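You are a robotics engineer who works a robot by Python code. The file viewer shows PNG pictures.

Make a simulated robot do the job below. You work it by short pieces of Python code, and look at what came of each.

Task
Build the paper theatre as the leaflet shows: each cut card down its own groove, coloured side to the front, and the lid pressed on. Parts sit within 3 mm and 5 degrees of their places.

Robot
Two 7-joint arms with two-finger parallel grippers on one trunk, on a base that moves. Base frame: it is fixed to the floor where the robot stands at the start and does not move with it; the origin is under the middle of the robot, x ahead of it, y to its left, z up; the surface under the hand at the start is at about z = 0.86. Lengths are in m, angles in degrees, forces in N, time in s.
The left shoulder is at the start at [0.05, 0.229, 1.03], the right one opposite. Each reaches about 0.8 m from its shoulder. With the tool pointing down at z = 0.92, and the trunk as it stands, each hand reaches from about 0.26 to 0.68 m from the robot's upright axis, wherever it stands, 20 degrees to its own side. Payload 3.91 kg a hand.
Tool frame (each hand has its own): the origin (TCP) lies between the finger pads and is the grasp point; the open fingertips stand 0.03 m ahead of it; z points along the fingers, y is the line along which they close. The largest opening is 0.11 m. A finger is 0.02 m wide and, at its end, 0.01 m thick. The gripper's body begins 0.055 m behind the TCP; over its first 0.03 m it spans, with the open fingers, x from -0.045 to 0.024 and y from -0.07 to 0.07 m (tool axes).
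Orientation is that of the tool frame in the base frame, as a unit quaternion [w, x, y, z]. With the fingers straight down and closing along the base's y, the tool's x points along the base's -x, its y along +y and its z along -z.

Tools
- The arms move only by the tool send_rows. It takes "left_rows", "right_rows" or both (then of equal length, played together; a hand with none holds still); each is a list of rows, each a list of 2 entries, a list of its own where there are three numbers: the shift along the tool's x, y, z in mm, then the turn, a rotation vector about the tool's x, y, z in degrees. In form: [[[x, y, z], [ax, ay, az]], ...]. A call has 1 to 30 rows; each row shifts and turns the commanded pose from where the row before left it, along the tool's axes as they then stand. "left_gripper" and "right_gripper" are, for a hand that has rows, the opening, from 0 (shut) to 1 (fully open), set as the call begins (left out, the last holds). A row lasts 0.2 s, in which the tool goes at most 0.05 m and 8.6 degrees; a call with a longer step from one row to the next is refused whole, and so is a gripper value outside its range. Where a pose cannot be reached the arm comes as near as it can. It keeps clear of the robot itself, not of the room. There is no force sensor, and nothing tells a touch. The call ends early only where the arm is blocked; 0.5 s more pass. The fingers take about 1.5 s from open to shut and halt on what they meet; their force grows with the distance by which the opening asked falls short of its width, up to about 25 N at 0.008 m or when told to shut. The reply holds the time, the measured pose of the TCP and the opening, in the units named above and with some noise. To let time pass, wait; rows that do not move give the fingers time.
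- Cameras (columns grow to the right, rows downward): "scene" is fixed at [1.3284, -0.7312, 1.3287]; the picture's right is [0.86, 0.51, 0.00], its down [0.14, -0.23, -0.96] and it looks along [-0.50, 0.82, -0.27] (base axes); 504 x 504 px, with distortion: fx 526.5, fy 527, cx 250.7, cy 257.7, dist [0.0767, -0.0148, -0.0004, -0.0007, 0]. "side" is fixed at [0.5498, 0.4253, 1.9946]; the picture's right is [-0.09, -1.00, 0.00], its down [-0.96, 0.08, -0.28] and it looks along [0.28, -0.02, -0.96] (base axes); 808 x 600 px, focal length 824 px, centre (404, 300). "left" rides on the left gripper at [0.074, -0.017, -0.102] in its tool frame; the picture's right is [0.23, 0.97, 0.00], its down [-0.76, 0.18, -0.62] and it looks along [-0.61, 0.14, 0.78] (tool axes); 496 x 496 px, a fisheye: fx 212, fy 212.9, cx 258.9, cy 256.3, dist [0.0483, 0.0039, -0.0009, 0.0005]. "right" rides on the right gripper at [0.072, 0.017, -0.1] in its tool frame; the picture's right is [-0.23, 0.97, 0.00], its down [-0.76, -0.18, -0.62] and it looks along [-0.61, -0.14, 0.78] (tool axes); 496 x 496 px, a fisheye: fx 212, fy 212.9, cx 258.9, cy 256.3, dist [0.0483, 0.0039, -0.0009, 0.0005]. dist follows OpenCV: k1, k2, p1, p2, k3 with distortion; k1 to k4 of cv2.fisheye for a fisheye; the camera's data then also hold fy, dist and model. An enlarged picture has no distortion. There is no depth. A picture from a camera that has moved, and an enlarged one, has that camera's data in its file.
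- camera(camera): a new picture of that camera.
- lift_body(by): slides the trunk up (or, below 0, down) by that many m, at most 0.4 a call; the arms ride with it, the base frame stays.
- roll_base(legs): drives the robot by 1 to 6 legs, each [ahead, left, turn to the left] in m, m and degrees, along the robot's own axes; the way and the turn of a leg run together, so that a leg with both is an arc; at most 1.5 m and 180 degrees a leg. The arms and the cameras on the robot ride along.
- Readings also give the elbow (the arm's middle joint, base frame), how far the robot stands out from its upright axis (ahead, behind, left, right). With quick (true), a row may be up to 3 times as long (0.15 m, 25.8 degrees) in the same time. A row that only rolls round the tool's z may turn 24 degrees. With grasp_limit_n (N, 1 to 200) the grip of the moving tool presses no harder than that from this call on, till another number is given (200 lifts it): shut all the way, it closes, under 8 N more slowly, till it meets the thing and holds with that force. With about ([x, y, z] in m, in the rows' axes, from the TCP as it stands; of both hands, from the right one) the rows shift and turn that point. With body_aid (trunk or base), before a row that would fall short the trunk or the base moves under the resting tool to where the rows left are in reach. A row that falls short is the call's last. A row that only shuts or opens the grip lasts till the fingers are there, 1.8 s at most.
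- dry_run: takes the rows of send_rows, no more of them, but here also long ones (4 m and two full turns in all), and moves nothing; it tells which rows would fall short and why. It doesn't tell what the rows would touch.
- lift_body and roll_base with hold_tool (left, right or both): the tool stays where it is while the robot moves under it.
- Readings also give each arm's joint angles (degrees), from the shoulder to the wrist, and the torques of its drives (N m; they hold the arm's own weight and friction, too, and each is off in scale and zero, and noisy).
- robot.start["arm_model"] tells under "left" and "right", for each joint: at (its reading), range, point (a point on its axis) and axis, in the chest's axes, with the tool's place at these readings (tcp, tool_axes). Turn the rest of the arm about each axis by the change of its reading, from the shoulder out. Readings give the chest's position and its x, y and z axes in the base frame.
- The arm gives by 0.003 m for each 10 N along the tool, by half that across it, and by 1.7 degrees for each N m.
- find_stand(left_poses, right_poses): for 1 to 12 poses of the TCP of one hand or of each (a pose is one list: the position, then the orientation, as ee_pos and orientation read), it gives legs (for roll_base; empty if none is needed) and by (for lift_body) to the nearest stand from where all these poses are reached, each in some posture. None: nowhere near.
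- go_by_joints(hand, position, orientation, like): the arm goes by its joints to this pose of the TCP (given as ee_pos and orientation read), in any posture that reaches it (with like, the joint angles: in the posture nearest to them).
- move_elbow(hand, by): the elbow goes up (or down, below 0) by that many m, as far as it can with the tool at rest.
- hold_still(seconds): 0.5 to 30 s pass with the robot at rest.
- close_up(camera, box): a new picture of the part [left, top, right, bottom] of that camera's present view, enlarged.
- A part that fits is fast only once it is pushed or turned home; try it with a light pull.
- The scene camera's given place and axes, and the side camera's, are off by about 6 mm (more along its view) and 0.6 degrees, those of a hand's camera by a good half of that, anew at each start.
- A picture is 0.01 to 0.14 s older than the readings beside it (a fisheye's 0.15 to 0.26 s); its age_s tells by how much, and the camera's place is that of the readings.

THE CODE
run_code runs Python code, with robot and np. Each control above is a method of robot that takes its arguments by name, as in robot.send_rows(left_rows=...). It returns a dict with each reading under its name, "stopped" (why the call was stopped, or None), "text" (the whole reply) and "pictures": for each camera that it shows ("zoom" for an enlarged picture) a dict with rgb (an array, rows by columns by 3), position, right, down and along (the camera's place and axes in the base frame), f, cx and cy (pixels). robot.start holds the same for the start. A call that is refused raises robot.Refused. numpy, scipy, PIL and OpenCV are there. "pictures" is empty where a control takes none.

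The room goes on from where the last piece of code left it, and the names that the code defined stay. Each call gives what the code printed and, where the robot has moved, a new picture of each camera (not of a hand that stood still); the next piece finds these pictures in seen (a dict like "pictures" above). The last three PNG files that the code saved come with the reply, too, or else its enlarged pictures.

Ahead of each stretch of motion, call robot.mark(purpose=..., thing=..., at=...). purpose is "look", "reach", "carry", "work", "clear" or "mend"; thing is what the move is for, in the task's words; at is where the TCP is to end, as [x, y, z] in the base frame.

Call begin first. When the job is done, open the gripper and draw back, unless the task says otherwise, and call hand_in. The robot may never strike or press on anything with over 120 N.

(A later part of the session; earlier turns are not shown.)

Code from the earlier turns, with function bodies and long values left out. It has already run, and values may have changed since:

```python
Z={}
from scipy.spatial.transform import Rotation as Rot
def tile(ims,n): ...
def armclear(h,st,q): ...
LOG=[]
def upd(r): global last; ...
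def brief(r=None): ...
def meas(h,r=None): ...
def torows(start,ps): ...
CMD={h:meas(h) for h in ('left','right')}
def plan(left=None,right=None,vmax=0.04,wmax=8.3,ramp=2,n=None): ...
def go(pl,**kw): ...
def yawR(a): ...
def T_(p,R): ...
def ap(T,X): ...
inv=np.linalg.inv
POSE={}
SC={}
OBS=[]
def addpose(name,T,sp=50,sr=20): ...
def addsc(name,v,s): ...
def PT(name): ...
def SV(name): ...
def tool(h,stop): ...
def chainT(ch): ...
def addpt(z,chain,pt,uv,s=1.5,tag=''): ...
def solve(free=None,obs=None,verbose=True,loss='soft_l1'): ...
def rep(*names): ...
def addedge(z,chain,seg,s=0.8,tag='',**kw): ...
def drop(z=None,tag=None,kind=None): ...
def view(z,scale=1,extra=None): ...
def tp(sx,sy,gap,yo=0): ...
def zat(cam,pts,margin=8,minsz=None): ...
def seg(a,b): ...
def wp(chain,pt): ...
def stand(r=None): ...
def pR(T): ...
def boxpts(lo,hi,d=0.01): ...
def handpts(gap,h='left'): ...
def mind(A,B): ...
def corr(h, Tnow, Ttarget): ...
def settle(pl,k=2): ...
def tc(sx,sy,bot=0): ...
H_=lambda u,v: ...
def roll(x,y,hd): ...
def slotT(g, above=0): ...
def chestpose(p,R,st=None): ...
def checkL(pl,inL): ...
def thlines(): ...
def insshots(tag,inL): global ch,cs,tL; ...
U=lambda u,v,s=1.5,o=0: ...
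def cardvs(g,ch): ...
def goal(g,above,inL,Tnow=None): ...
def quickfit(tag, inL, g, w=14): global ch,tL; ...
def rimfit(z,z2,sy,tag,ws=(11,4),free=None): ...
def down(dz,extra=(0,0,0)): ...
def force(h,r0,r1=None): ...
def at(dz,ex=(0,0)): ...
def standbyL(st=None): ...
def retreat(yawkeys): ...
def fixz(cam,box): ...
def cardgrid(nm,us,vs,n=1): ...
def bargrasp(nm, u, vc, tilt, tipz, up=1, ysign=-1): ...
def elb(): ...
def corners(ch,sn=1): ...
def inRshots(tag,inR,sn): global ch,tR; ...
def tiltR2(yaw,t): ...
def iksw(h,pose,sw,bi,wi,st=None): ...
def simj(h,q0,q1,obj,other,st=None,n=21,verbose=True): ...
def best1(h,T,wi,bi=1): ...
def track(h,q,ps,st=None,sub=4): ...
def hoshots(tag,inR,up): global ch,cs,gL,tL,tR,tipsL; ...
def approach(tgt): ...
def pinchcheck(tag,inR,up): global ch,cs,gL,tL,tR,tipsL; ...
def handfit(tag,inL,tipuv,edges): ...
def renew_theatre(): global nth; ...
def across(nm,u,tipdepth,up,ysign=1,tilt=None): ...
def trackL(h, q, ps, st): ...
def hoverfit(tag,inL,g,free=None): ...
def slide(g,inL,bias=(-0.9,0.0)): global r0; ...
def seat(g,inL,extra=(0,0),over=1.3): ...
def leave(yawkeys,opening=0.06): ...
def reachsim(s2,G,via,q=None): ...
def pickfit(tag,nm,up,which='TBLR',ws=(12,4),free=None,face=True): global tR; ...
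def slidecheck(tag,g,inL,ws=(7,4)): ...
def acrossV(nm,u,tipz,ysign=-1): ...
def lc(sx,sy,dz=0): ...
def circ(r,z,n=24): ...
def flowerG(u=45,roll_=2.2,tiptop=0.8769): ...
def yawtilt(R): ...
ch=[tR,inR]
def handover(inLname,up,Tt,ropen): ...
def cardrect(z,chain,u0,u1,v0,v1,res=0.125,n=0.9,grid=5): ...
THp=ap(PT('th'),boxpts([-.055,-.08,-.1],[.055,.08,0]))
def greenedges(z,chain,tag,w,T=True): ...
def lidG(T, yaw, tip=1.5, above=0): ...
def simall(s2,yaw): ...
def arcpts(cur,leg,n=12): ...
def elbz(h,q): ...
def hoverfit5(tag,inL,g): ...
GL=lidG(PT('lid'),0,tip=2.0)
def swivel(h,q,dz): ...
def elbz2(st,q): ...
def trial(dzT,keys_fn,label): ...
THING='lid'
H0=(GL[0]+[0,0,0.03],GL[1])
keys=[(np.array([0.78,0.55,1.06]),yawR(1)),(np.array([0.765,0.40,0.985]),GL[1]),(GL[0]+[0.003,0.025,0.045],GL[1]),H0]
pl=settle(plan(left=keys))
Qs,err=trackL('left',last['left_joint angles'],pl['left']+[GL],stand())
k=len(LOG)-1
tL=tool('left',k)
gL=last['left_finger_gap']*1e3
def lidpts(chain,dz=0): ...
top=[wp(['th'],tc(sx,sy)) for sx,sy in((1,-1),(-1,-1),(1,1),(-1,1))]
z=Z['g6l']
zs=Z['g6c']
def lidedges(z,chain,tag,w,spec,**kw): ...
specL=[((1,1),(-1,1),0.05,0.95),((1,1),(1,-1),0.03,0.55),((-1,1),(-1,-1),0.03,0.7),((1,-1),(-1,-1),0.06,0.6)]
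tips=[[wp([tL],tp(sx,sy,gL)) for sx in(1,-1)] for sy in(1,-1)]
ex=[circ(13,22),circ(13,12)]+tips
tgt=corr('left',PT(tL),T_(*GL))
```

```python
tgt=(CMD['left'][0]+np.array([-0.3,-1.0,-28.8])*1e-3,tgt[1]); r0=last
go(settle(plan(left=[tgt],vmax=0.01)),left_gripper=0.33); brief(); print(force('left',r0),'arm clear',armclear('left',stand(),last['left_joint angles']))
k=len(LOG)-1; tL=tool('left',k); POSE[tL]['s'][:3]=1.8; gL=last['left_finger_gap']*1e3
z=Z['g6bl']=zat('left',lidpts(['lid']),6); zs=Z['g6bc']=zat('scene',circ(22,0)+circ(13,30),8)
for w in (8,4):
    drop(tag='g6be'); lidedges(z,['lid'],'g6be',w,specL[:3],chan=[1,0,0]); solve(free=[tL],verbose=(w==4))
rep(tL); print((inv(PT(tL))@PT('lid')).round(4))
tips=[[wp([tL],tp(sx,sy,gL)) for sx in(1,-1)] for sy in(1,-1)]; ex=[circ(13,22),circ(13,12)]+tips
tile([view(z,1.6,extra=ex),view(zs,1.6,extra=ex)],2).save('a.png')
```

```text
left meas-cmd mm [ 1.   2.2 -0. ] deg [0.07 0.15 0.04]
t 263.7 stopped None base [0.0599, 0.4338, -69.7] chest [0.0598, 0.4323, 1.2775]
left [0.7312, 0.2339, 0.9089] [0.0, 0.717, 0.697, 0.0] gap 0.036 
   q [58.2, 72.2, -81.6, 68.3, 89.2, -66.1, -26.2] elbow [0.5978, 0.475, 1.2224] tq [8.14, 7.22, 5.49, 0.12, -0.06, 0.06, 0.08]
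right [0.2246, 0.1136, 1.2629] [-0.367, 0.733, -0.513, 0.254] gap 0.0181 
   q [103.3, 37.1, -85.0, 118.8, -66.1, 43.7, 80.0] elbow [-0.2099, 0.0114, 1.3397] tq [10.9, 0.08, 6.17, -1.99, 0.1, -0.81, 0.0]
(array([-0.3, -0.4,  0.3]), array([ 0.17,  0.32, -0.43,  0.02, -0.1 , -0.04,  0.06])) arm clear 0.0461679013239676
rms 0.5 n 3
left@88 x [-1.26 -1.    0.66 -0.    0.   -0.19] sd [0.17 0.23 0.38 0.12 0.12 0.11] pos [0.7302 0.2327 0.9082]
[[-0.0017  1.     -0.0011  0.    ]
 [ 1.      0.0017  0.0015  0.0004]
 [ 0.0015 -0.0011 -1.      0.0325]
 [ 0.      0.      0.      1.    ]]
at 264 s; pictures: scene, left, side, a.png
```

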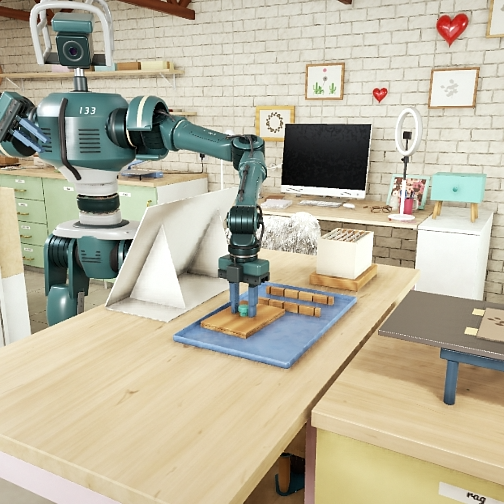

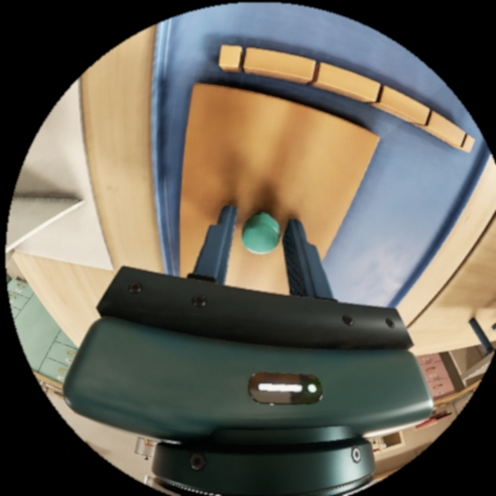

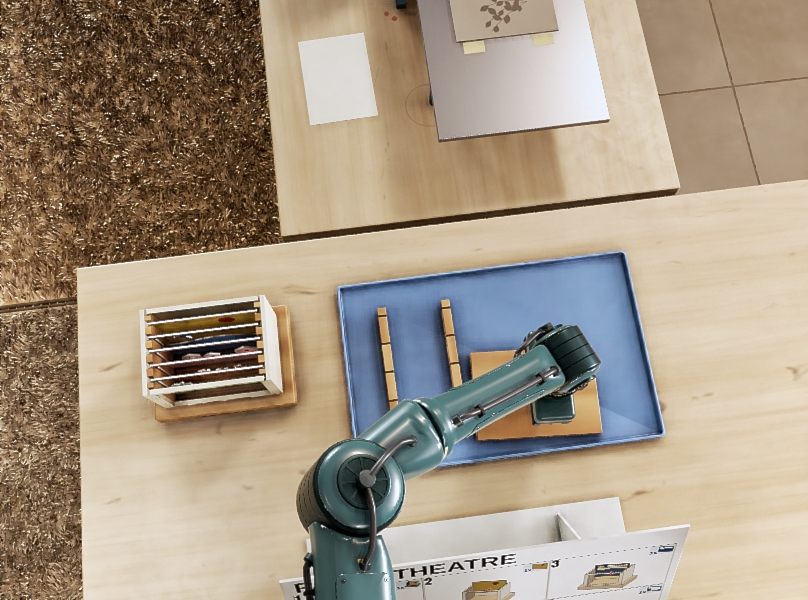

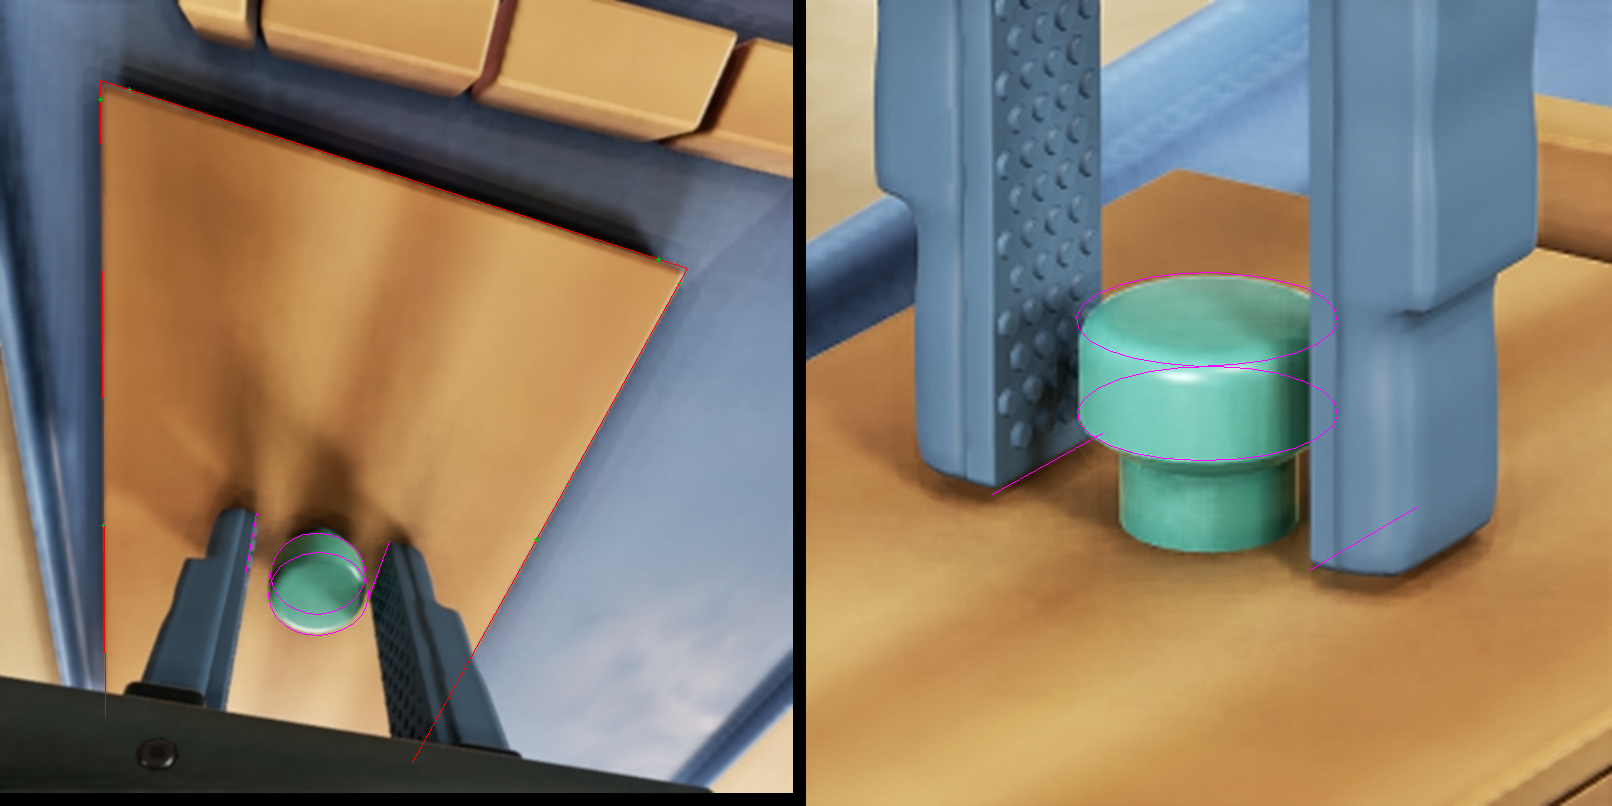

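```python
go({'left':[CMD['left']]},left_gripper=0.0); brief()
Tt=inv(PT(tL))@PT('lid'); Tt[1,3]=0
addpose('lid_inL',Tt,[1,1,1],[0.7,0.7,1.0])
def lidseat(above=0): return PT('th')@T_([0,0,(5+above)*1e-3],np.eye(3))
hov=pR(lidseat(19)@inv(PT('lid_inL'))); print(hov[0],yawtilt(hov[1]))
p,R=CMD['left']
keys=[(p+[0,0.002,0.04],R),(np.array([0.755,0.36,1.035]),R),(np.array([0.79,0.54,1.082]),hov[1]),(hov[0]+[-0.002,-0.015,0.018],hov[1]),hov]
pl=settle(plan(left=keys,vmax=0.035)); print(len(pl['left']))
LP=boxpts([-.0604,-.0846,-.0122],[.0604,.0846,0]); THp=ap(PT('th'),boxpts([-.055,-.08,-.1],[.055,.08,0]))
Qs,err=trackL('left',last['left_joint angles'],pl['left'],stand()); print(Qs[-1].round(),round(err,4),round(min(armclear('left',stand(),q) for q in Qs),3))
print('theatre',np.round([mind(ap(T_(*q)@PT('lid_inL'),LP),THp) for q in pl['left']],3))
print(robot.dry_run(left_rows=torows(CMD['left'],pl['left']))['text'][:300])
```

```text
left meas-cmd mm [ 1.   2.3 -0. ] deg [0.07 0.15 0.04]
t 264.5 stopped None base [0.0599, 0.4338, -69.7] chest [0.0598, 0.4323, 1.2775]
left [0.7312, 0.234, 0.9089] [0.0, 0.717, 0.697, 0.0] gap 0.025 
   q [58.2, 72.2, -81.6, 68.3, 89.2, -66.1, -26.2] elbow [0.5978, 0.475, 1.2224] tq [8.5, 7.11, 5.34, 0.21, -0.11, 0.02, 0.12]
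right [0.2246, 0.1136, 1.2629] [-0.367, 0.733, -0.513, 0.254] gap 0.0181 
   q [103.3, 37.2, -85.0, 118.8, -66.1, 43.7, 80.0] elbow [-0.2099, 0.0114, 1.3397] tq [10.96, 0.03, 6.23, -1.89, 0.1, -0.8, 0.01]
[0.8085 0.6578 1.0463] (np.float64(2.5), np.float64(-0.1), np.float64(-0.1))
19
[ 74. 117. -99.  58. 109. -74. -80.] 0.0 0.05
theatre [0.26  0.258 0.245 0.217 0.187 0.156 0.124 0.093 0.066 0.046 0.044 0.047 0.046 0.042 0.034 0.022 0.013 0.013 0.013]
every row is in reach
at 265 s; pictures: scene, left, side
```

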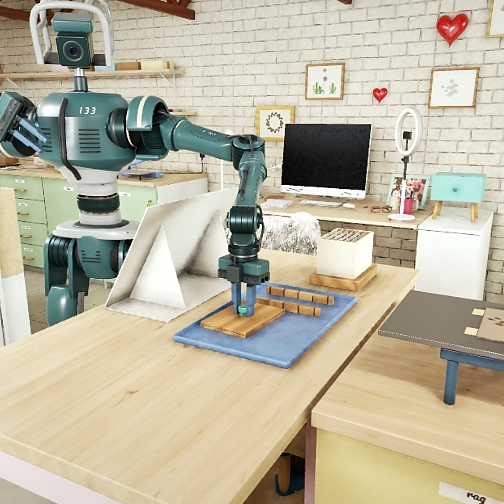

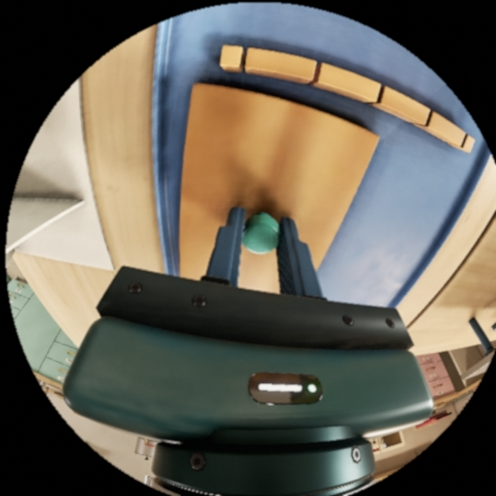

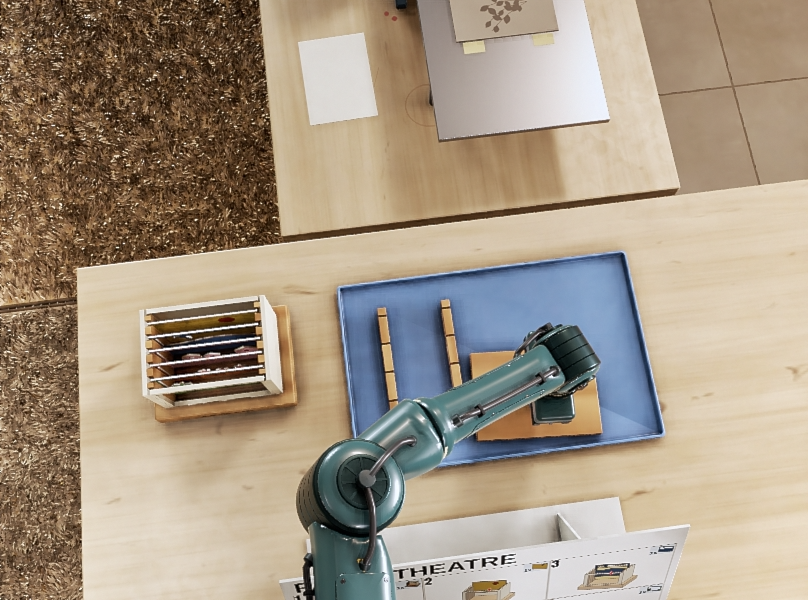

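```python
print(np.round([(q[0]-p)*1e3 for q in pl['left'][:4]],1))
assert all((q[0]-p)[1]<0.004 for q in pl['left'] if (q[0]-p)[2]<0.026)
box_pts=[wp(['th'],tc(sx,sy)) for sx,sy in((1,-1),(-1,-1),(1,1),(-1,1))]+lidpts(['lid'])[:0]+[ap(lidseat(19),np.array([sx*61,sy*85,0])*1e-3) for sx in(1,-1) for sy in(1,-1)]+[wp(['th'],tc(1,-1))-[0,0,0.04]]
Z['ref_c']=zat('scene',box_pts,4); Z['ref_s']=zat('side',box_pts+[wp(['th'],tc(-1,-1))-[0,0,0.10]],6)
robot.mark(purpose='carry',thing=THING,at=pR(lidseat(0)@inv(PT('lid_inL')))[0].round(3).tolist())
go(pl); brief()
def lidshots(tag):
    global tL,ch
    k=len(LOG)-1; tL=tool('left',k); ch=[tL,'lid_inL']; POSE[tL]['s'][:3]=1.8; POSE[tL]['x'][:3]=PT(tL)[:3,:3].T@np.array([-0.6,-0.3,-1.0])
    Z[tag+'c']=zat('scene',box_pts,4); Z[tag+'s']=zat('side',box_pts+[wp(['th'],tc(-1,-1))-[0,0,0.10]],6); Z[tag+'l']=zat('left',lidpts(ch),6)
    lidviews(tag)
def lidviews(tag,lines=True):
    ex=[lidpts(ch),lidpts(ch,1),thlines()[0]] if lines else None
    view(Z[tag+'c'],2.4,extra=ex).save('a.png'); view(Z[tag+'s'],1.6,extra=ex).save('b.png'); view(Z[tag+'l'],1.6,extra=ex[:1] if ex else None).save('c.png')
lidshots('L1')
```

```text
[[ 0.   0.2 11.6]
 [ 0.   1.5 34.7]
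 [ 2.3 15.3 65.5]
 [ 7.6 42.3 86.5]]
left meas-cmd mm [-0.1 -1.5  0.1] deg [ 0.16 -0.15 -0.02]
t 268.4 stopped None base [0.0599, 0.4338, -69.7] chest [0.0606, 0.4328, 1.2822]
left [0.8084, 0.6563, 1.0464] [0.001, 0.692, 0.722, 0.002] gap 0.025 
   q [73.7, 117.1, -99.5, 58.5, 109.3, -73.8, -79.9] elbow [0.519, 0.6777, 1.3124] tq [-3.34, 4.98, 5.57, -1.67, -0.1, 0.05, 0.11]
right [0.2247, 0.1136, 1.2629] [-0.367, 0.733, -0.513, 0.254] gap 0.0181 
   q [103.0, 37.2, -85.3, 119.0, -66.6, 43.3, 80.0] elbow [-0.2092, 0.0115, 1.3407] tq [11.11, -0.47, 6.24, -1.83, 0.1, -0.81, 0.0]
at 268 s; pictures: scene, left, side, a.png, b.png, c.png
```

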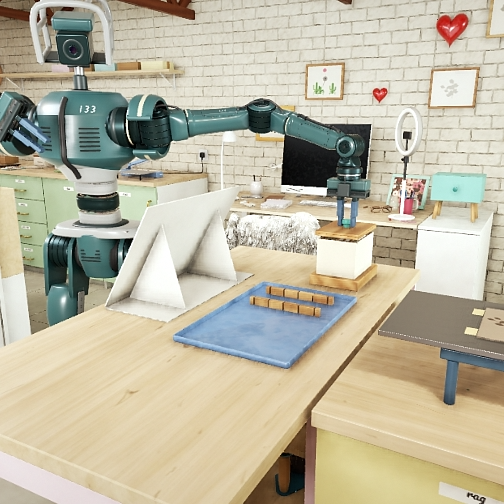

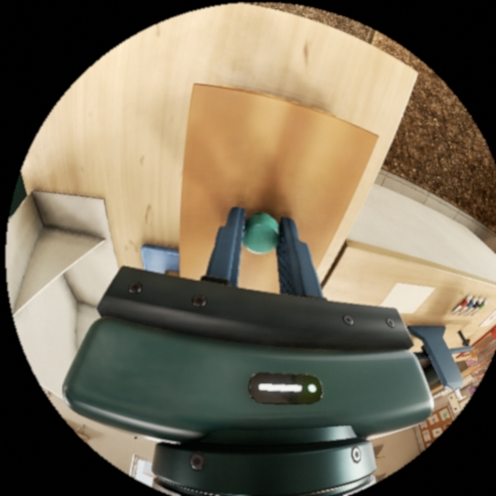

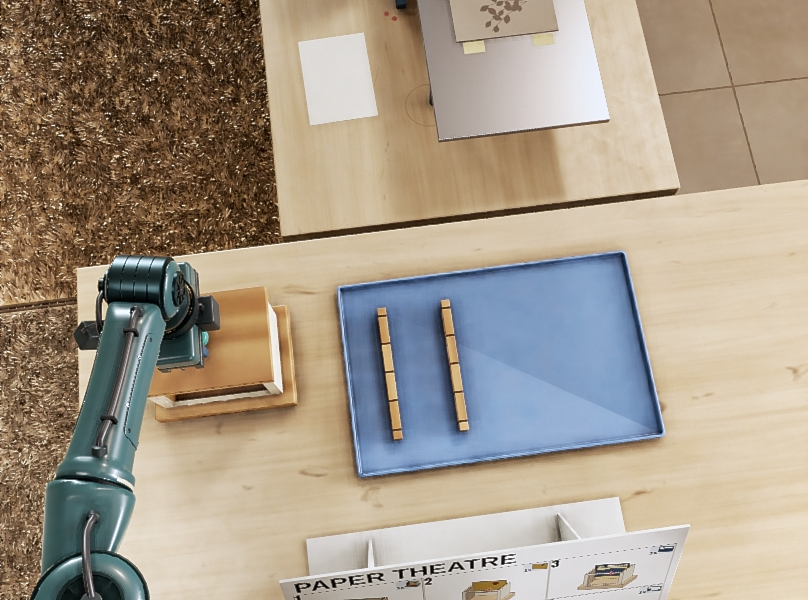

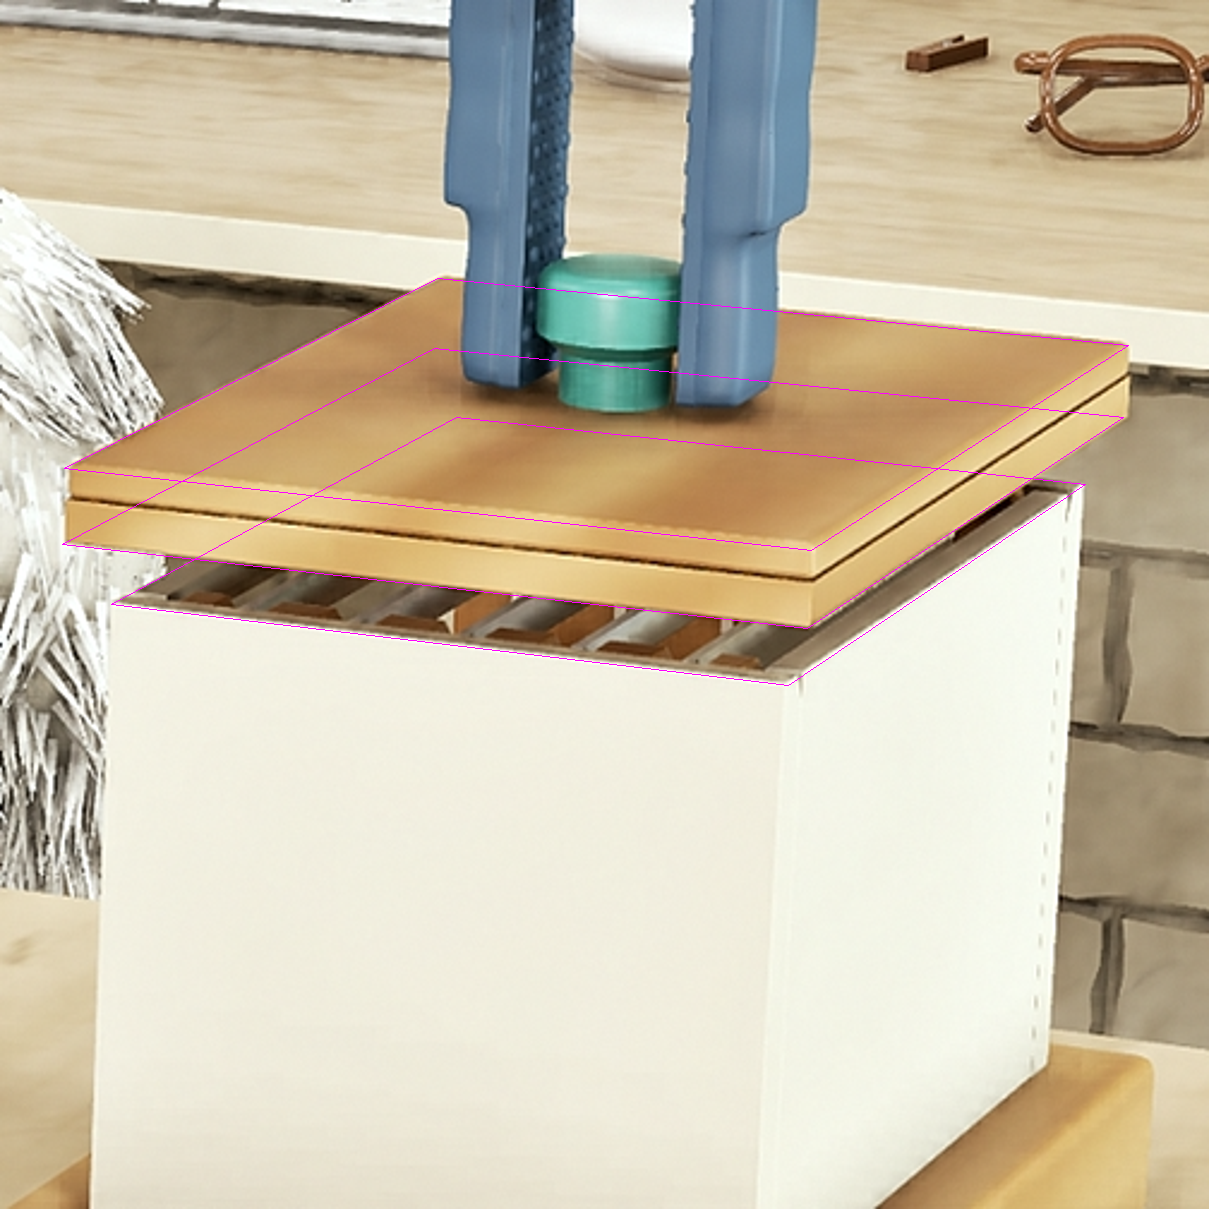

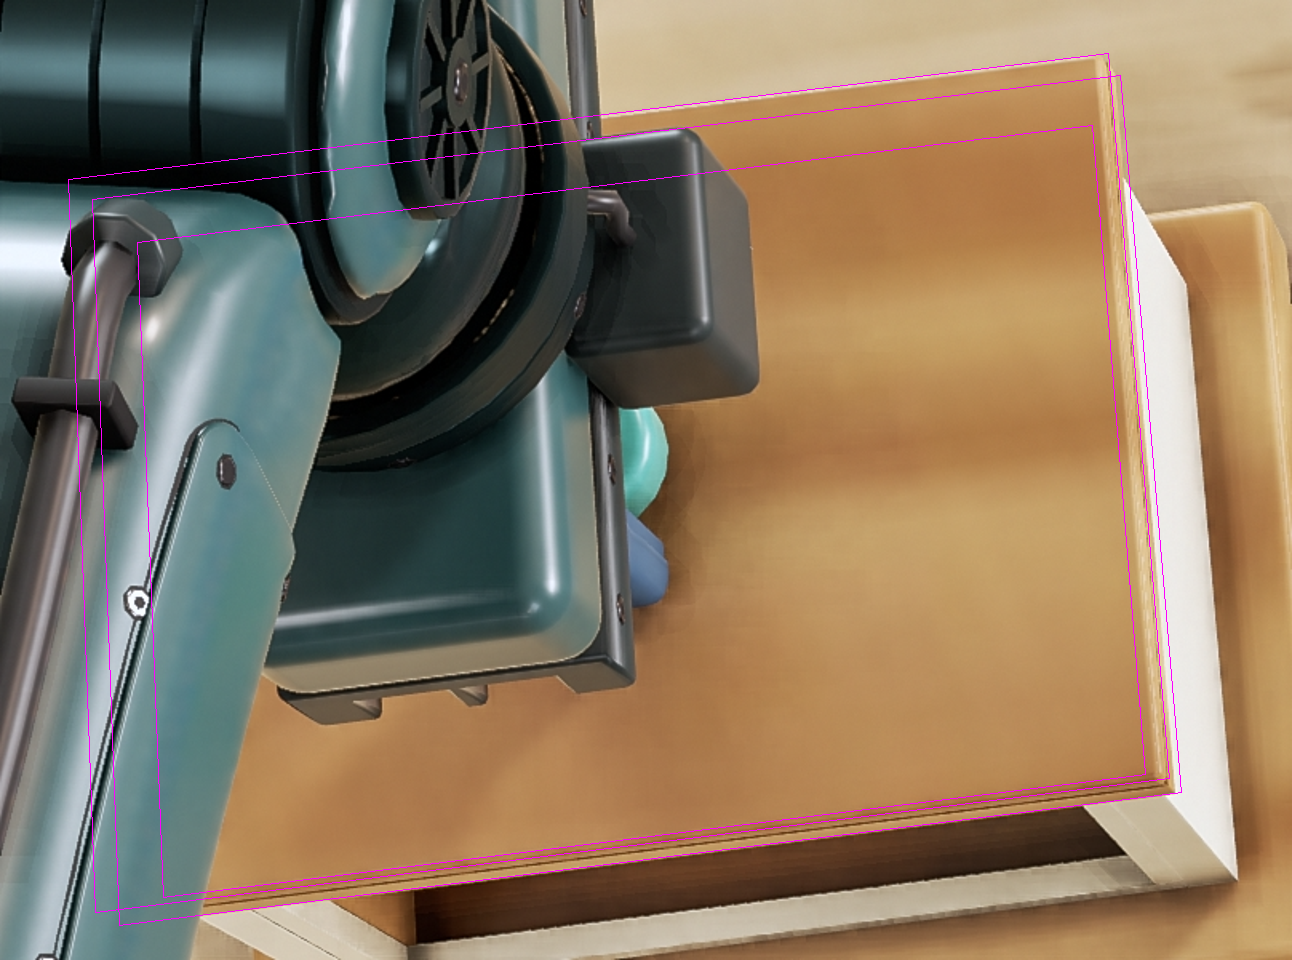

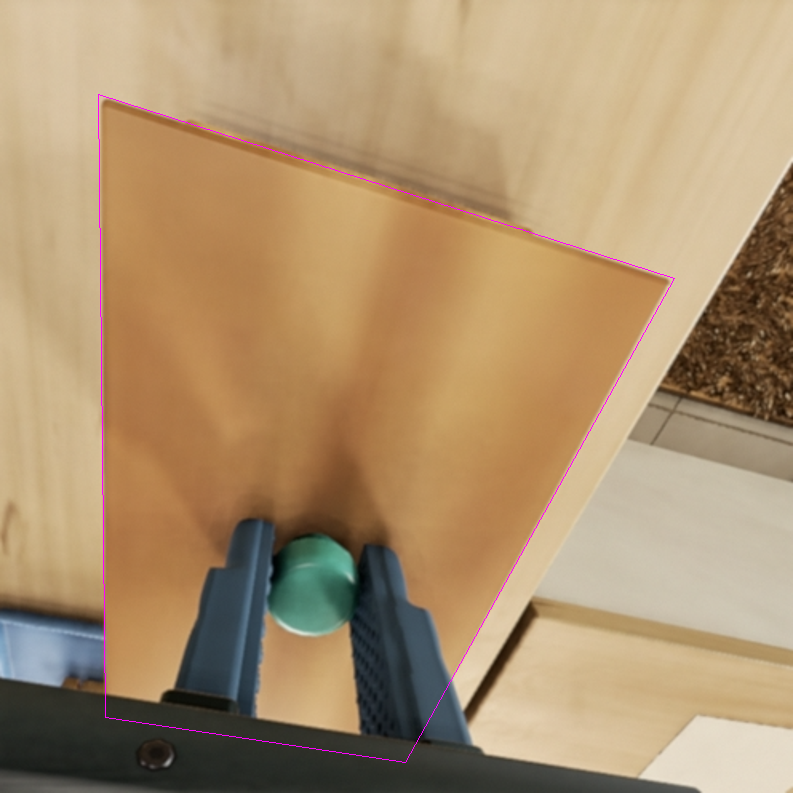

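```python
# enlarged crops of the corners
zc=Z['L1c']; I=view(zc,5)
crops=[I.crop((60,880,460,1380)),I.crop((1450,1050,1850,1550)),I.crop((2050,650,2450,1150))]
zs=Z['L1s']; J=view(zs,4)
crops+=[J.crop((2600,60,3000,560)),J.crop((2680,1700,3080,2200)),J.crop((450,1950,850,2400))]
tile(crops,3).save('a.png')
```

```text
at 268 s; pictures: a.png
```

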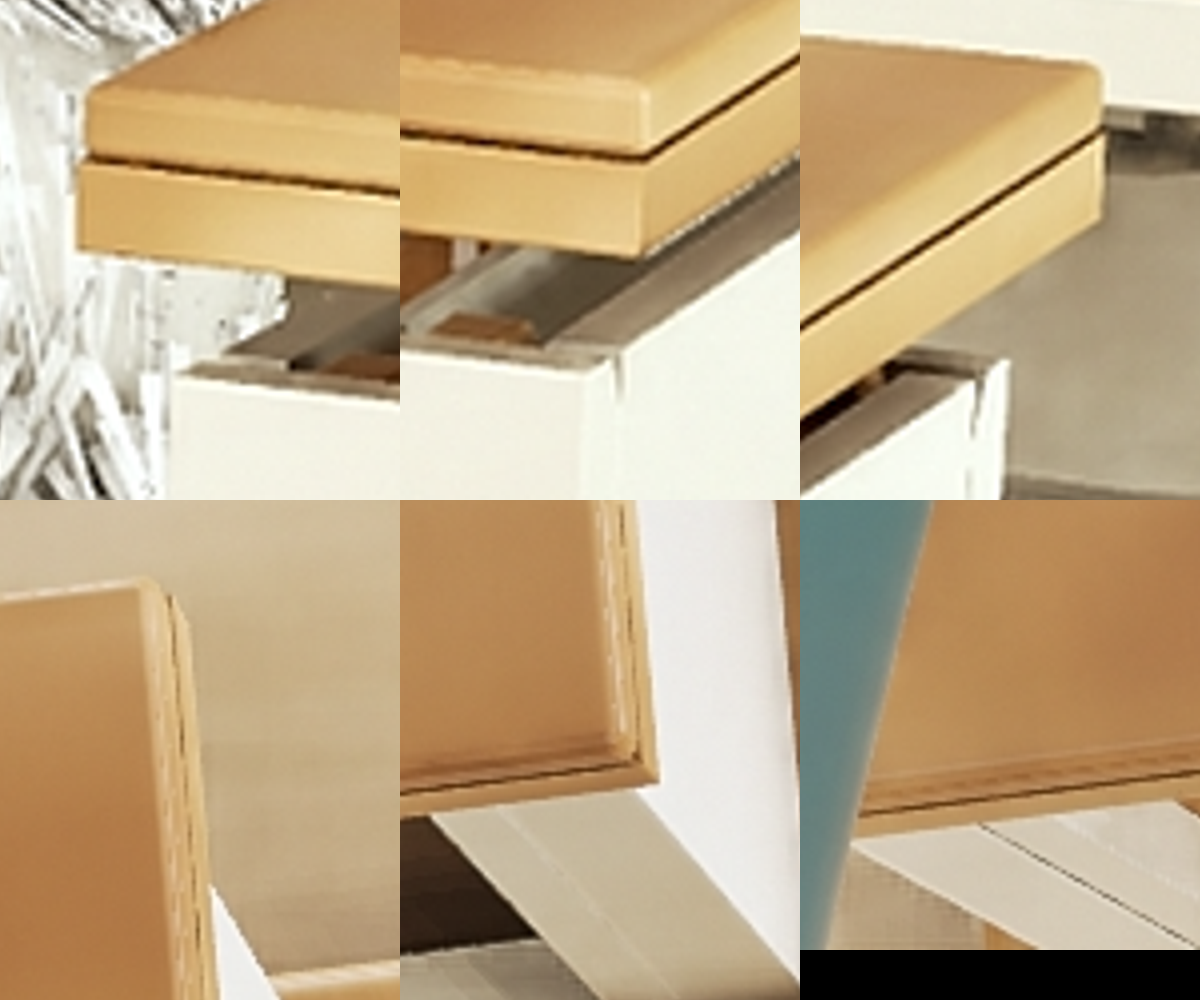

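```python
drop(tag='lid0'); drop(tag='g6e'); drop(tag='g6be'); drop(tag='g6 tip')
addsc('lsm',5.2,0.5); addsc('kr',13,0.3)
def lk(sx,sy,lev): return lambda:[sx*SV('la'),sy*SV('lb'),{0:-0.6,1:-SV('lsm'),2:-SV('lh')}[lev]]
def lke(sx,sy,ax):   # silhouette of the plate's rounded top edge, a little in from the sharp corner
    return lambda:[sx*SV('la'),sy*SV('lb'),-1.0]
addpose('thL',PT('th'),[1,1,1],[0.15,0.15,0.3])
def thfit(nm,zc,zs,tag,w,ref=False):
    E=lambda z,a,b,t0,t1,**k: addedge(z,[nm],seg(tc(*a),tc(*b)),w=w,t0=t0,t1=t1,tag=tag+' %s%s'%(a,b),s=0.5,**k)
    E(zc,(1,1,0),(1,1,1),0.15,0.45); E(zc,(-1,-1,0),(-1,-1,1),0.52,0.85,chan=[0,0,1])
    E(zs,(1,-1,1),(-1,-1,1),0.08,0.92); E(zs,(-1,-1,0),(-1,-1,1),0.5,0.95); E(zs,(1,-1,0),(1,-1,1),0.55,0.95); E(zs,(-1,1,0),(-1,1,1),0.45,0.9)
    if ref:
        E(zs,(1,1,0),(1,-1,0),0.08,0.92); E(zs,(1,1,0),(-1,1,0),0.08,0.92); E(zc,(1,1,0),(-1,1,0),0.08,0.92); E(zc,(-1,1,0),(-1,-1,0),0.08,0.45)
for w in (4,3):
    drop(tag='thL'); thfit('thL',Z['ref_c'],Z['ref_s'],'thL ref',w,True); thfit('thL',Z['L1c'],Z['L1s'],'thL 1',w)
    addedge(Z['L1c'],['thL'],seg(tc(1,-1),tc(-1,-1)),w=w,tag='thL top',s=0.6); addedge(Z['L1c'],['thL'],seg(tc(1,-1),tc(1,1)),w=w,tag='thL top',s=0.6)
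    solve(free=['thL','ta','tb'],obs=[o for o in OBS if 'thL' in o['ch']],verbose=(w==3))
rep('thL'); print(SV('ta'),SV('tb'))
addpose('lidW1',chainT(ch),[3,3,3],[0.3,0.3,1])
zc=Z['L1c']; zs=Z['L1s']
for k,uv in (((-1,-1,2),(136,1130)),((-1,-1,1),(139,1040)),((1,-1,2),(1692,1306)),((1,-1,1),(1696,1211)),((1,1,2),(2353,867)),((1,1,1),(2356,783))): addpt(zc,['lidW1'],lk(*k),U(*uv,5),0.6,'L1p %s'%(k,))
for k,uv in (((1,-1,2),(2789,182)),((-1,-1,2),(2939,1981))): addpt(zs,['lidW1'],lk(*k),U(*uv,4),0.8,'L1p %s'%(k,))
def lidfit(nm,zc,zs,tag,w):
    E=lambda z,a,b,t0,t1,**k: addedge(z,[nm],seg(lk(*a),lk(*b)),w=w,t0=t0,t1=t1,tag=tag+' %s%s'%(a,b),s=0.5,**k)
    E(zs,(1,-1,2),(-1,-1,2),0.22,0.95,chan=[0,0,1]); E(zs,(-1,-1,2),(-1,1,2),0.1,0.85); E(zs,(1,-1,0),(1,1,0),0.04,0.45,chan=[0,0,1])
    E(zc,(-1,-1,2),(1,-1,2),0.05,0.95); E(zc,(1,-1,2),(1,1,2),0.05,0.95)
frs=['lidW1','lid','la','lb','lh','lsm']
def sel(*n): return [o for o in OBS if set(o['ch'])&set(n)]
solve(free=['lidW1'],obs=sel('lidW1'),verbose=False)
for w in (4,3):
    drop(tag='L1e'); lidfit('lidW1',zc,zs,'L1e',w); solve(free=['lidW1','la','lb','lh','lsm'],obs=sel('lidW1'),verbose=(w==3))
def lidvs(nm,th='thL'):
    T=inv(PT(th)@T_([0,0,0.005],np.eye(3)))@PT(nm); print('lid vs seat mm',(T[:3,3]*1e3).round(2),'rot',Rot.from_matrix(T[:3,:3]).as_rotvec(degrees=True).round(2)); return T
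rep('lidW1'); print([(k,round(SV(k),2),SC[k]['sd'].round(2)) for k in('la','lb','lh','lsm')]); lidvs('lidW1')
view(zc,2.4).save('a.png'); view(zs,1.6).save('b.png'); tile([view(Z['ref_c'],1.5),view(Z['ref_s'],1.2)],2).save('c.png')
```

```text
no edge thL ref (-1, -1, 0)(-1, -1, 1)
  no edge thL ref (-1, -1, 0)(-1, -1, 1)
rms 0.43 n 17
thL x [-0.26 -0.14  0.39 -0.02 -0.02 -0.01] sd [0.07 0.07 0.09 0.05 0.07 0.04] pos [0.8083 0.6576 0.9902]
55.10446823856036 79.4319735648282
rms 0.66 n 13
lidW1 x [ 0.07  1.62 -1.35 -0.09  0.01  0.05] sd [0.09 0.45 0.5  0.08 0.09 0.05] pos [0.8079 0.6577 1.0115]
[('la', np.float64(60.49), array([0.09])), ('lb', np.float64(85.25), array([0.44])), ('lh', np.float64(10.87), array([0.55])), ('lsm', np.float64(3.94), array([0.56]))]
lid vs seat mm [-0.31  0.08 16.39] rot [ 0.08 -0.13  0.04]
at 268 s; pictures: a.png, b.png, c.png
```

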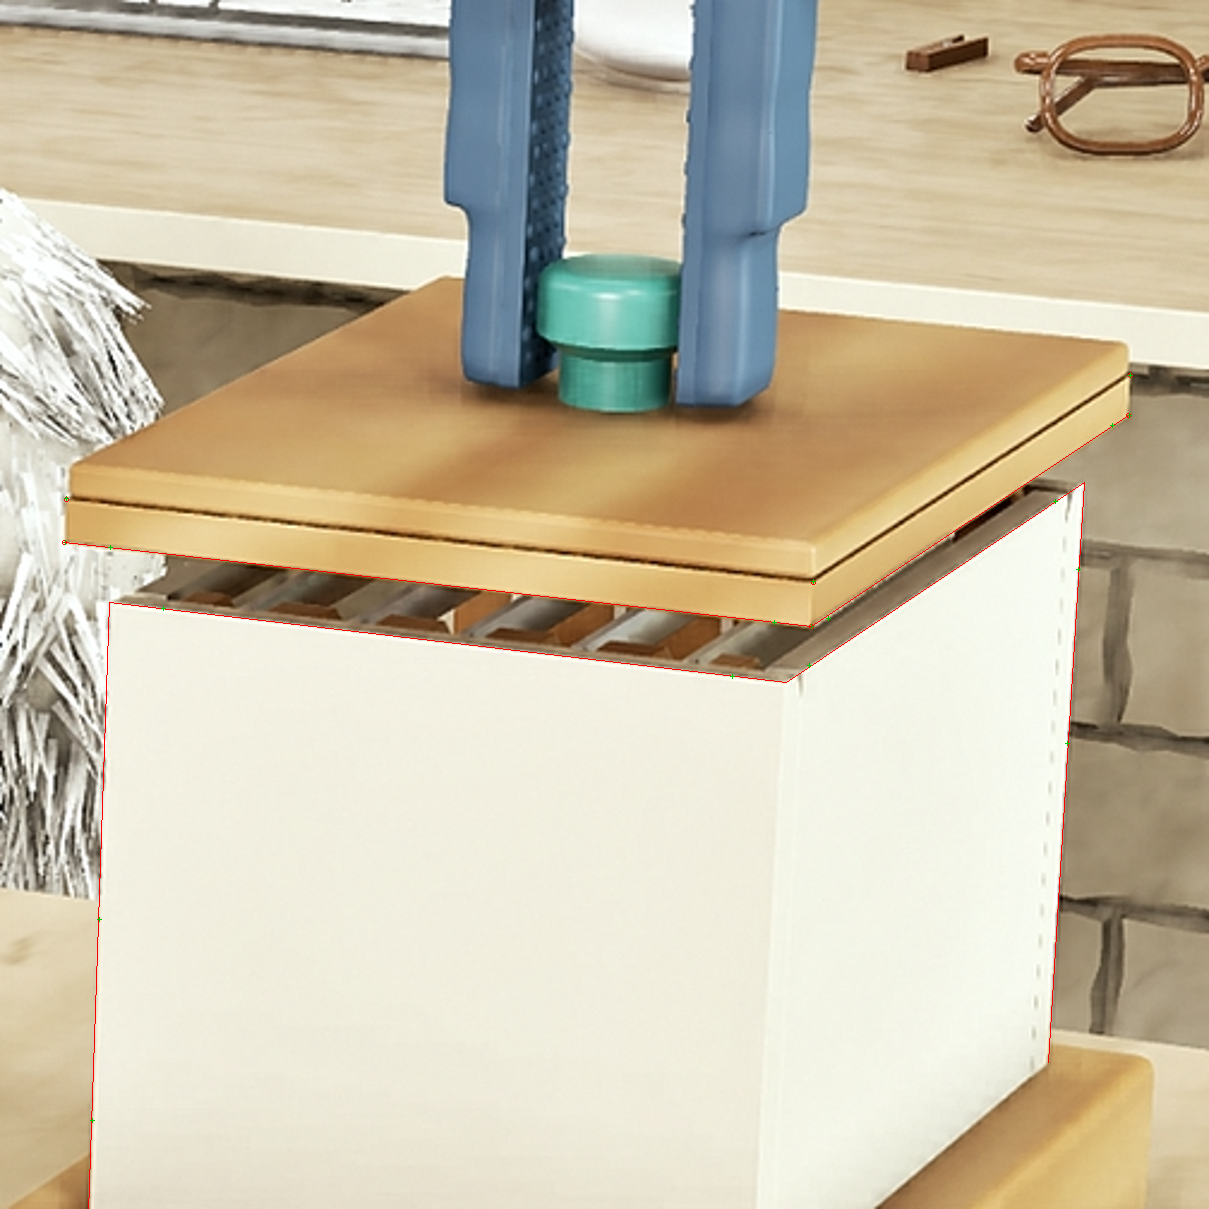

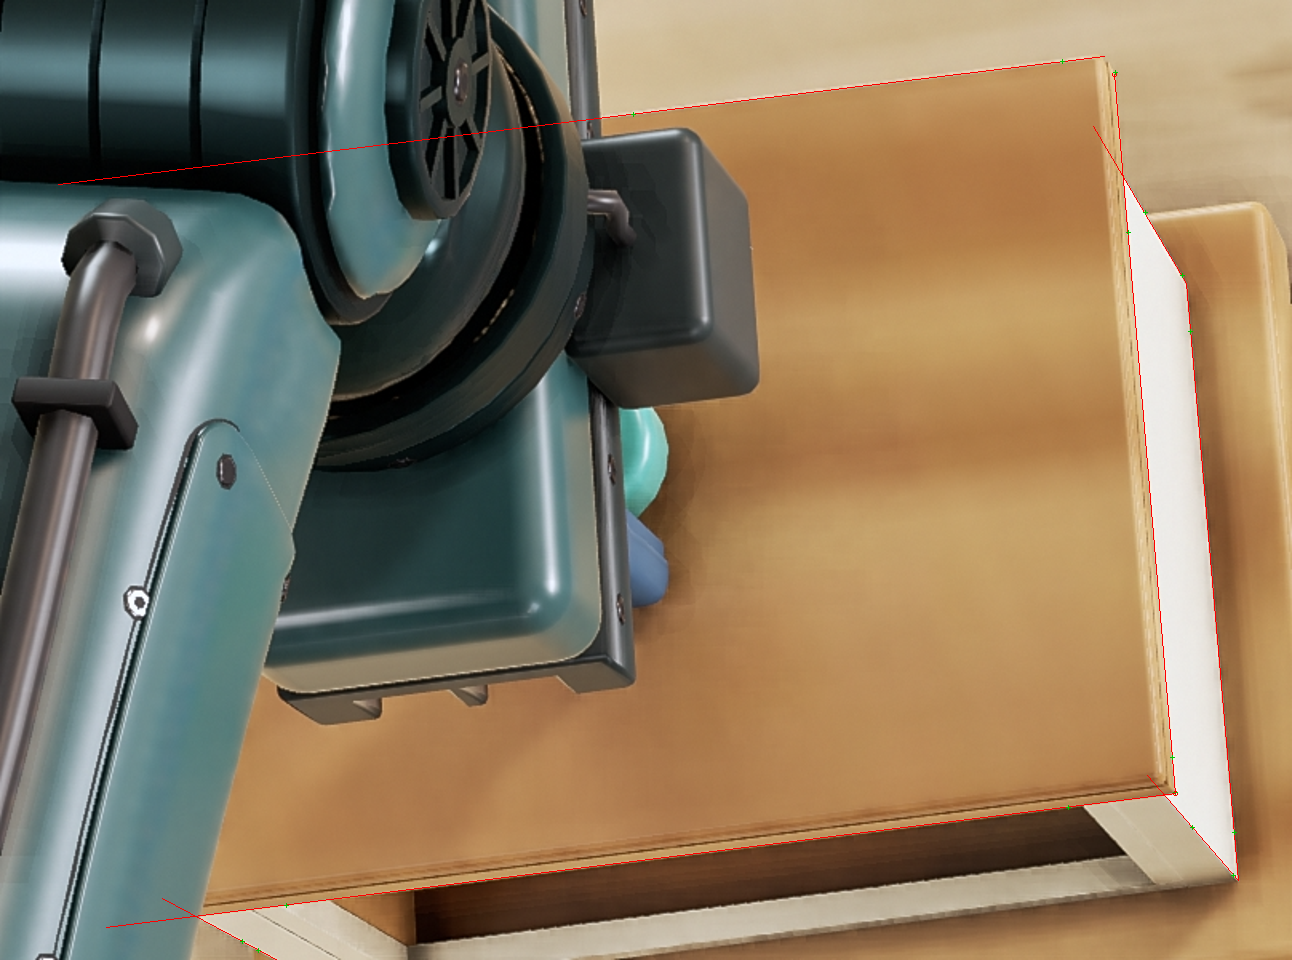

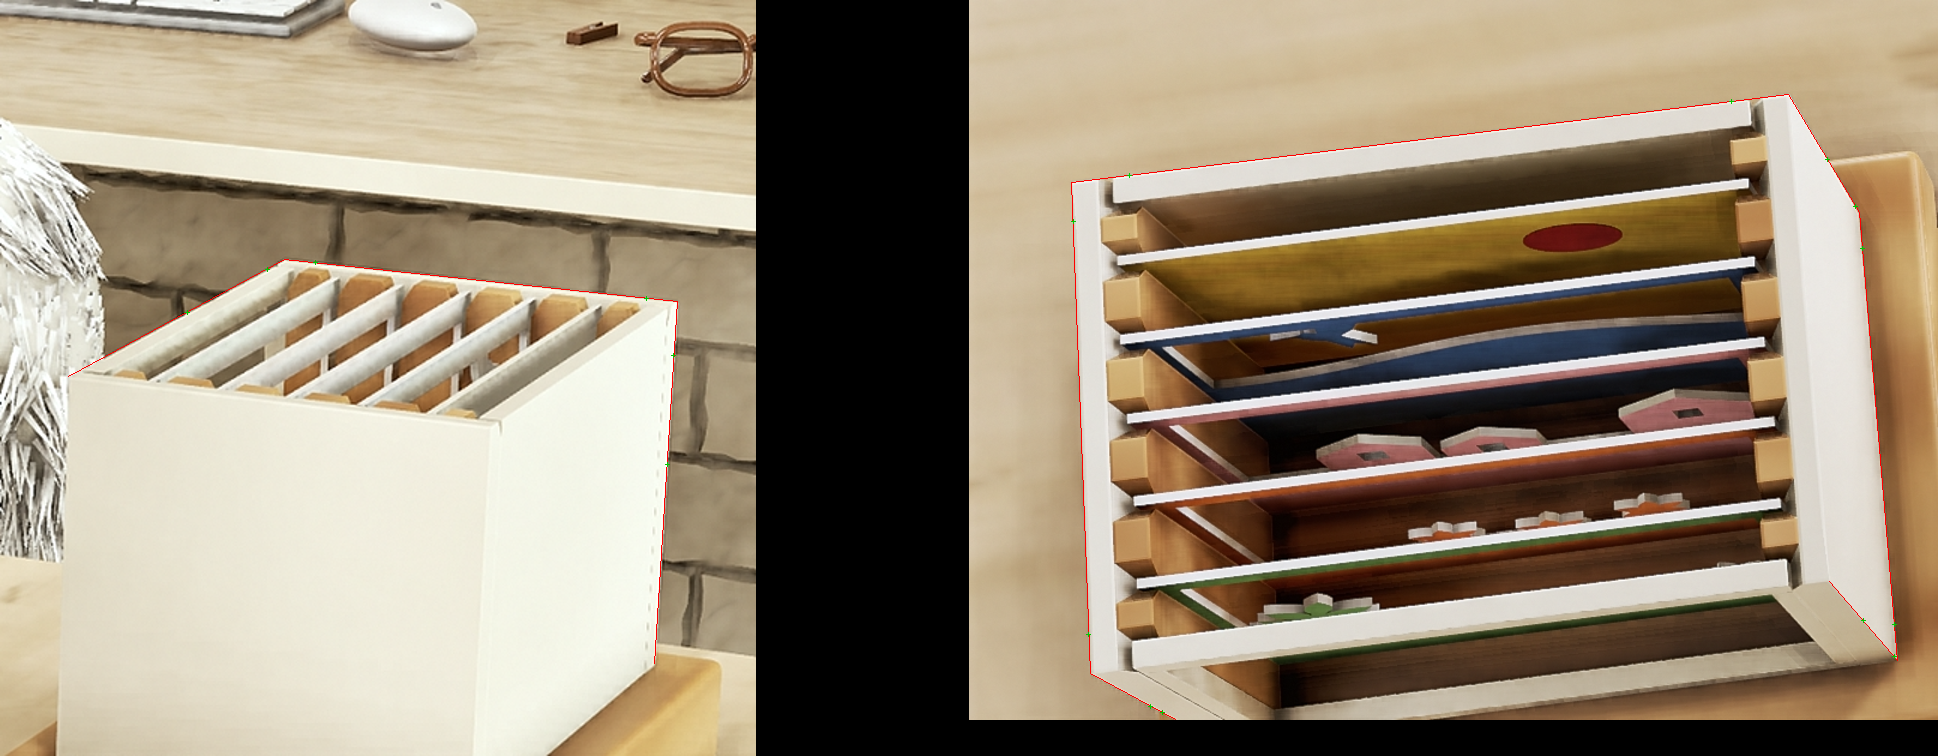

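```python
def setsc(n,v,s): SC[n]=dict(v0=v,x=np.zeros(1),s=np.array([s],float))
setsc('lsm',5.0,0.02); setsc('lh',11.95,0.3); setsc('lov',5.3,0.5)
def lk(sx,sy,lev): return lambda:[sx*(SV('ta')+SV('lov')),sy*(SV('tb')+SV('lov')),{0:-1.3,1:-SV('lsm'),2:-SV('lh')}[lev]]
drop(tag='L1p'); drop(tag='L1e')
for k,uv in (((-1,-1,2),(136,1130)),((-1,-1,1),(139,1040)),((1,-1,2),(1692,1306)),((1,-1,1),(1696,1211)),((1,1,2),(2353,867)),((1,1,1),(2356,783))): addpt(zc,['lidW1'],lk(*k),U(*uv,5),0.6,'L1p %s'%(k,))
for k,uv in (((1,-1,2),(2789,182)),((-1,-1,2),(2939,1981))): addpt(zs,['lidW1'],lk(*k),U(*uv,4),0.8,'L1p %s'%(k,))
solve(free=['lidW1'],obs=sel('lidW1'),verbose=False)
for w in (4,3):
    drop(tag='L1e'); lidfit('lidW1',zc,zs,'L1e',w); solve(free=['lidW1','lov','lh'],obs=sel('lidW1'),verbose=(w==3))
rep('lidW1'); print([(k,round(SV(k),2),SC[k]['sd'].round(2)) for k in('lov','lh')]); T=lidvs('lidW1')
print('lid - tool(meas)',(inv(T_(*meas('left')))@PT('lidW1'))[:3,3]*1e3)
kc=lambda r,z:[ap(PT('lidW1'),np.array([r*np.cos(a),r*np.sin(a),z])*1e-3) for a in np.linspace(0,2*np.pi,41)]
tile([view(zs,4,extra=[kc(13,12.5),kc(13,20.5)]).crop((1400,950,1850,1400)),view(zc,4,extra=[kc(13,12.5),kc(13,20.5),kc(9,0)]).crop((800,330,1250,780))],2).save('a.png')
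```

```text
rms 0.82 n 13
lidW1 x [ 0.08  1.21 -0.25 -0.05  0.    0.03] sd [0.07 0.09 0.14 0.06 0.09 0.05] pos [0.808  0.6573 1.0126]
[('lov', np.float64(5.4), array([0.06])), ('lh', np.float64(11.91), array([0.15]))]
lid vs seat mm [-0.3  -0.33 17.48] rot [ 0.13 -0.13  0.01]
lid - tool(meas) [ 0.9683 -0.536  33.7551]
at 268 s; pictures: a.png
```

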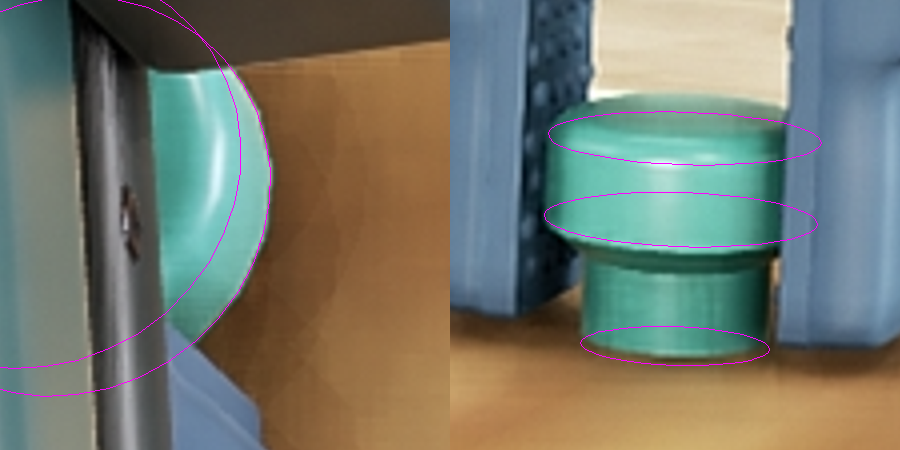

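```python
r0=last
def lidmove(d,fr=(0.35,0.75,1,1,1),rot=None):
    p,R=CMD['left']; R2=R if rot is None else Rot.from_rotvec(rot,degrees=True).as_matrix()@R
    go({'left':[(p+np.array([d[0],d[1],d[2]*f])*1e-3,R2) for f in fr]}); print('force',force('left',r0))
nW=1
def lidmeas(tag,dguess):
    global nW
    prev='lidW%d'%nW; nW+=1; nm='lidW%d'%nW
    addpose(nm,T_(np.array(dguess)*1e-3,np.eye(3))@PT(prev),[3,3,3],[0.5,0.5,1])
    zc=Z[tag+'c']=zat('scene',box_pts,4); zs=Z[tag+'s']=zat('side',box_pts+[wp(['thL'],tc(-1,-1))-[0,0,0.10]],6)
    for w in (7,4,3):
        drop(tag=tag+'e')
        E=lambda z,a,b,t0,t1,**k: addedge(z,[nm],seg(lk(*a),lk(*b)),w=w,t0=t0,t1=t1,tag=tag+'e %s%s'%(a,b),s=0.5,**k)
        E(zs,(1,-1,2),(-1,-1,2),0.22,0.95,chan=[0,0,1]); E(zs,(1,-1,0),(1,1,0),0.04,0.45,chan=[0,0,1])
        if w<7: E(zs,(-1,-1,2),(-1,1,2),0.1,0.85)
        E(zc,(-1,-1,2),(1,-1,2),0.1,0.95,chan=[-1,0,1] if w==7 else None); E(zc,(1,-1,2),(1,1,2),0.05,0.9,chan=[-1,0,1] if w==7 else None)
        addedge(zc,[nm],seg(lk(1,1,1),lk(1,1,2)),w=min(w,5),tag=tag+'e v',s=0.7); addedge(zc,[nm],seg(lk(-1,-1,1),lk(-1,-1,2)),w=min(w,5),tag=tag+'e v',s=0.7,chan=[0,0,1])
        solve(free=[nm],obs=sel(nm),verbose=(w==3))
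    addpose('th'+tag,PT('thL'),[1.5,1.5,1.5],[0.2,0.2,0.7])
    for w in (5,3):
        drop(tag=tag+'t'); thfit('th'+tag,zc,zs,tag+'t',w); solve(free=['th'+tag],obs=sel('th'+tag),verbose=False)
    rep('th'+tag); T=lidvs(nm)
    view(zc,2.2).crop((0,200,1109,900)).save('a.png'); view(zs,1.3).save('b.png'); return T
lidmove((0.3,0.3,-8.3))
T=lidmeas('L2',(0.3,0.3,-8.3))
```

```text
left meas-cmd mm [ 0.9 -1.3  0.8] deg [ 0.16 -0.15 -0.02]
force (array([0.1, 0.2, 0.1]), array([ 0.11,  0.02, -0.25, -0.41,  0.11, -0.01, -0.07]))
rms 0.56 n 7
thL2 x [-0.03 -0.07 -0.21  0.05 -0.02  0.01] sd [0.15 0.18 0.9  0.13 0.15 0.05] pos [0.8082 0.6576 0.99  ]
lid vs seat mm [ 0.11 -0.58  8.77] rot [ 0.25 -0.1  -0.04]
at 270 s; pictures: scene, left, side, a.png, b.png
```

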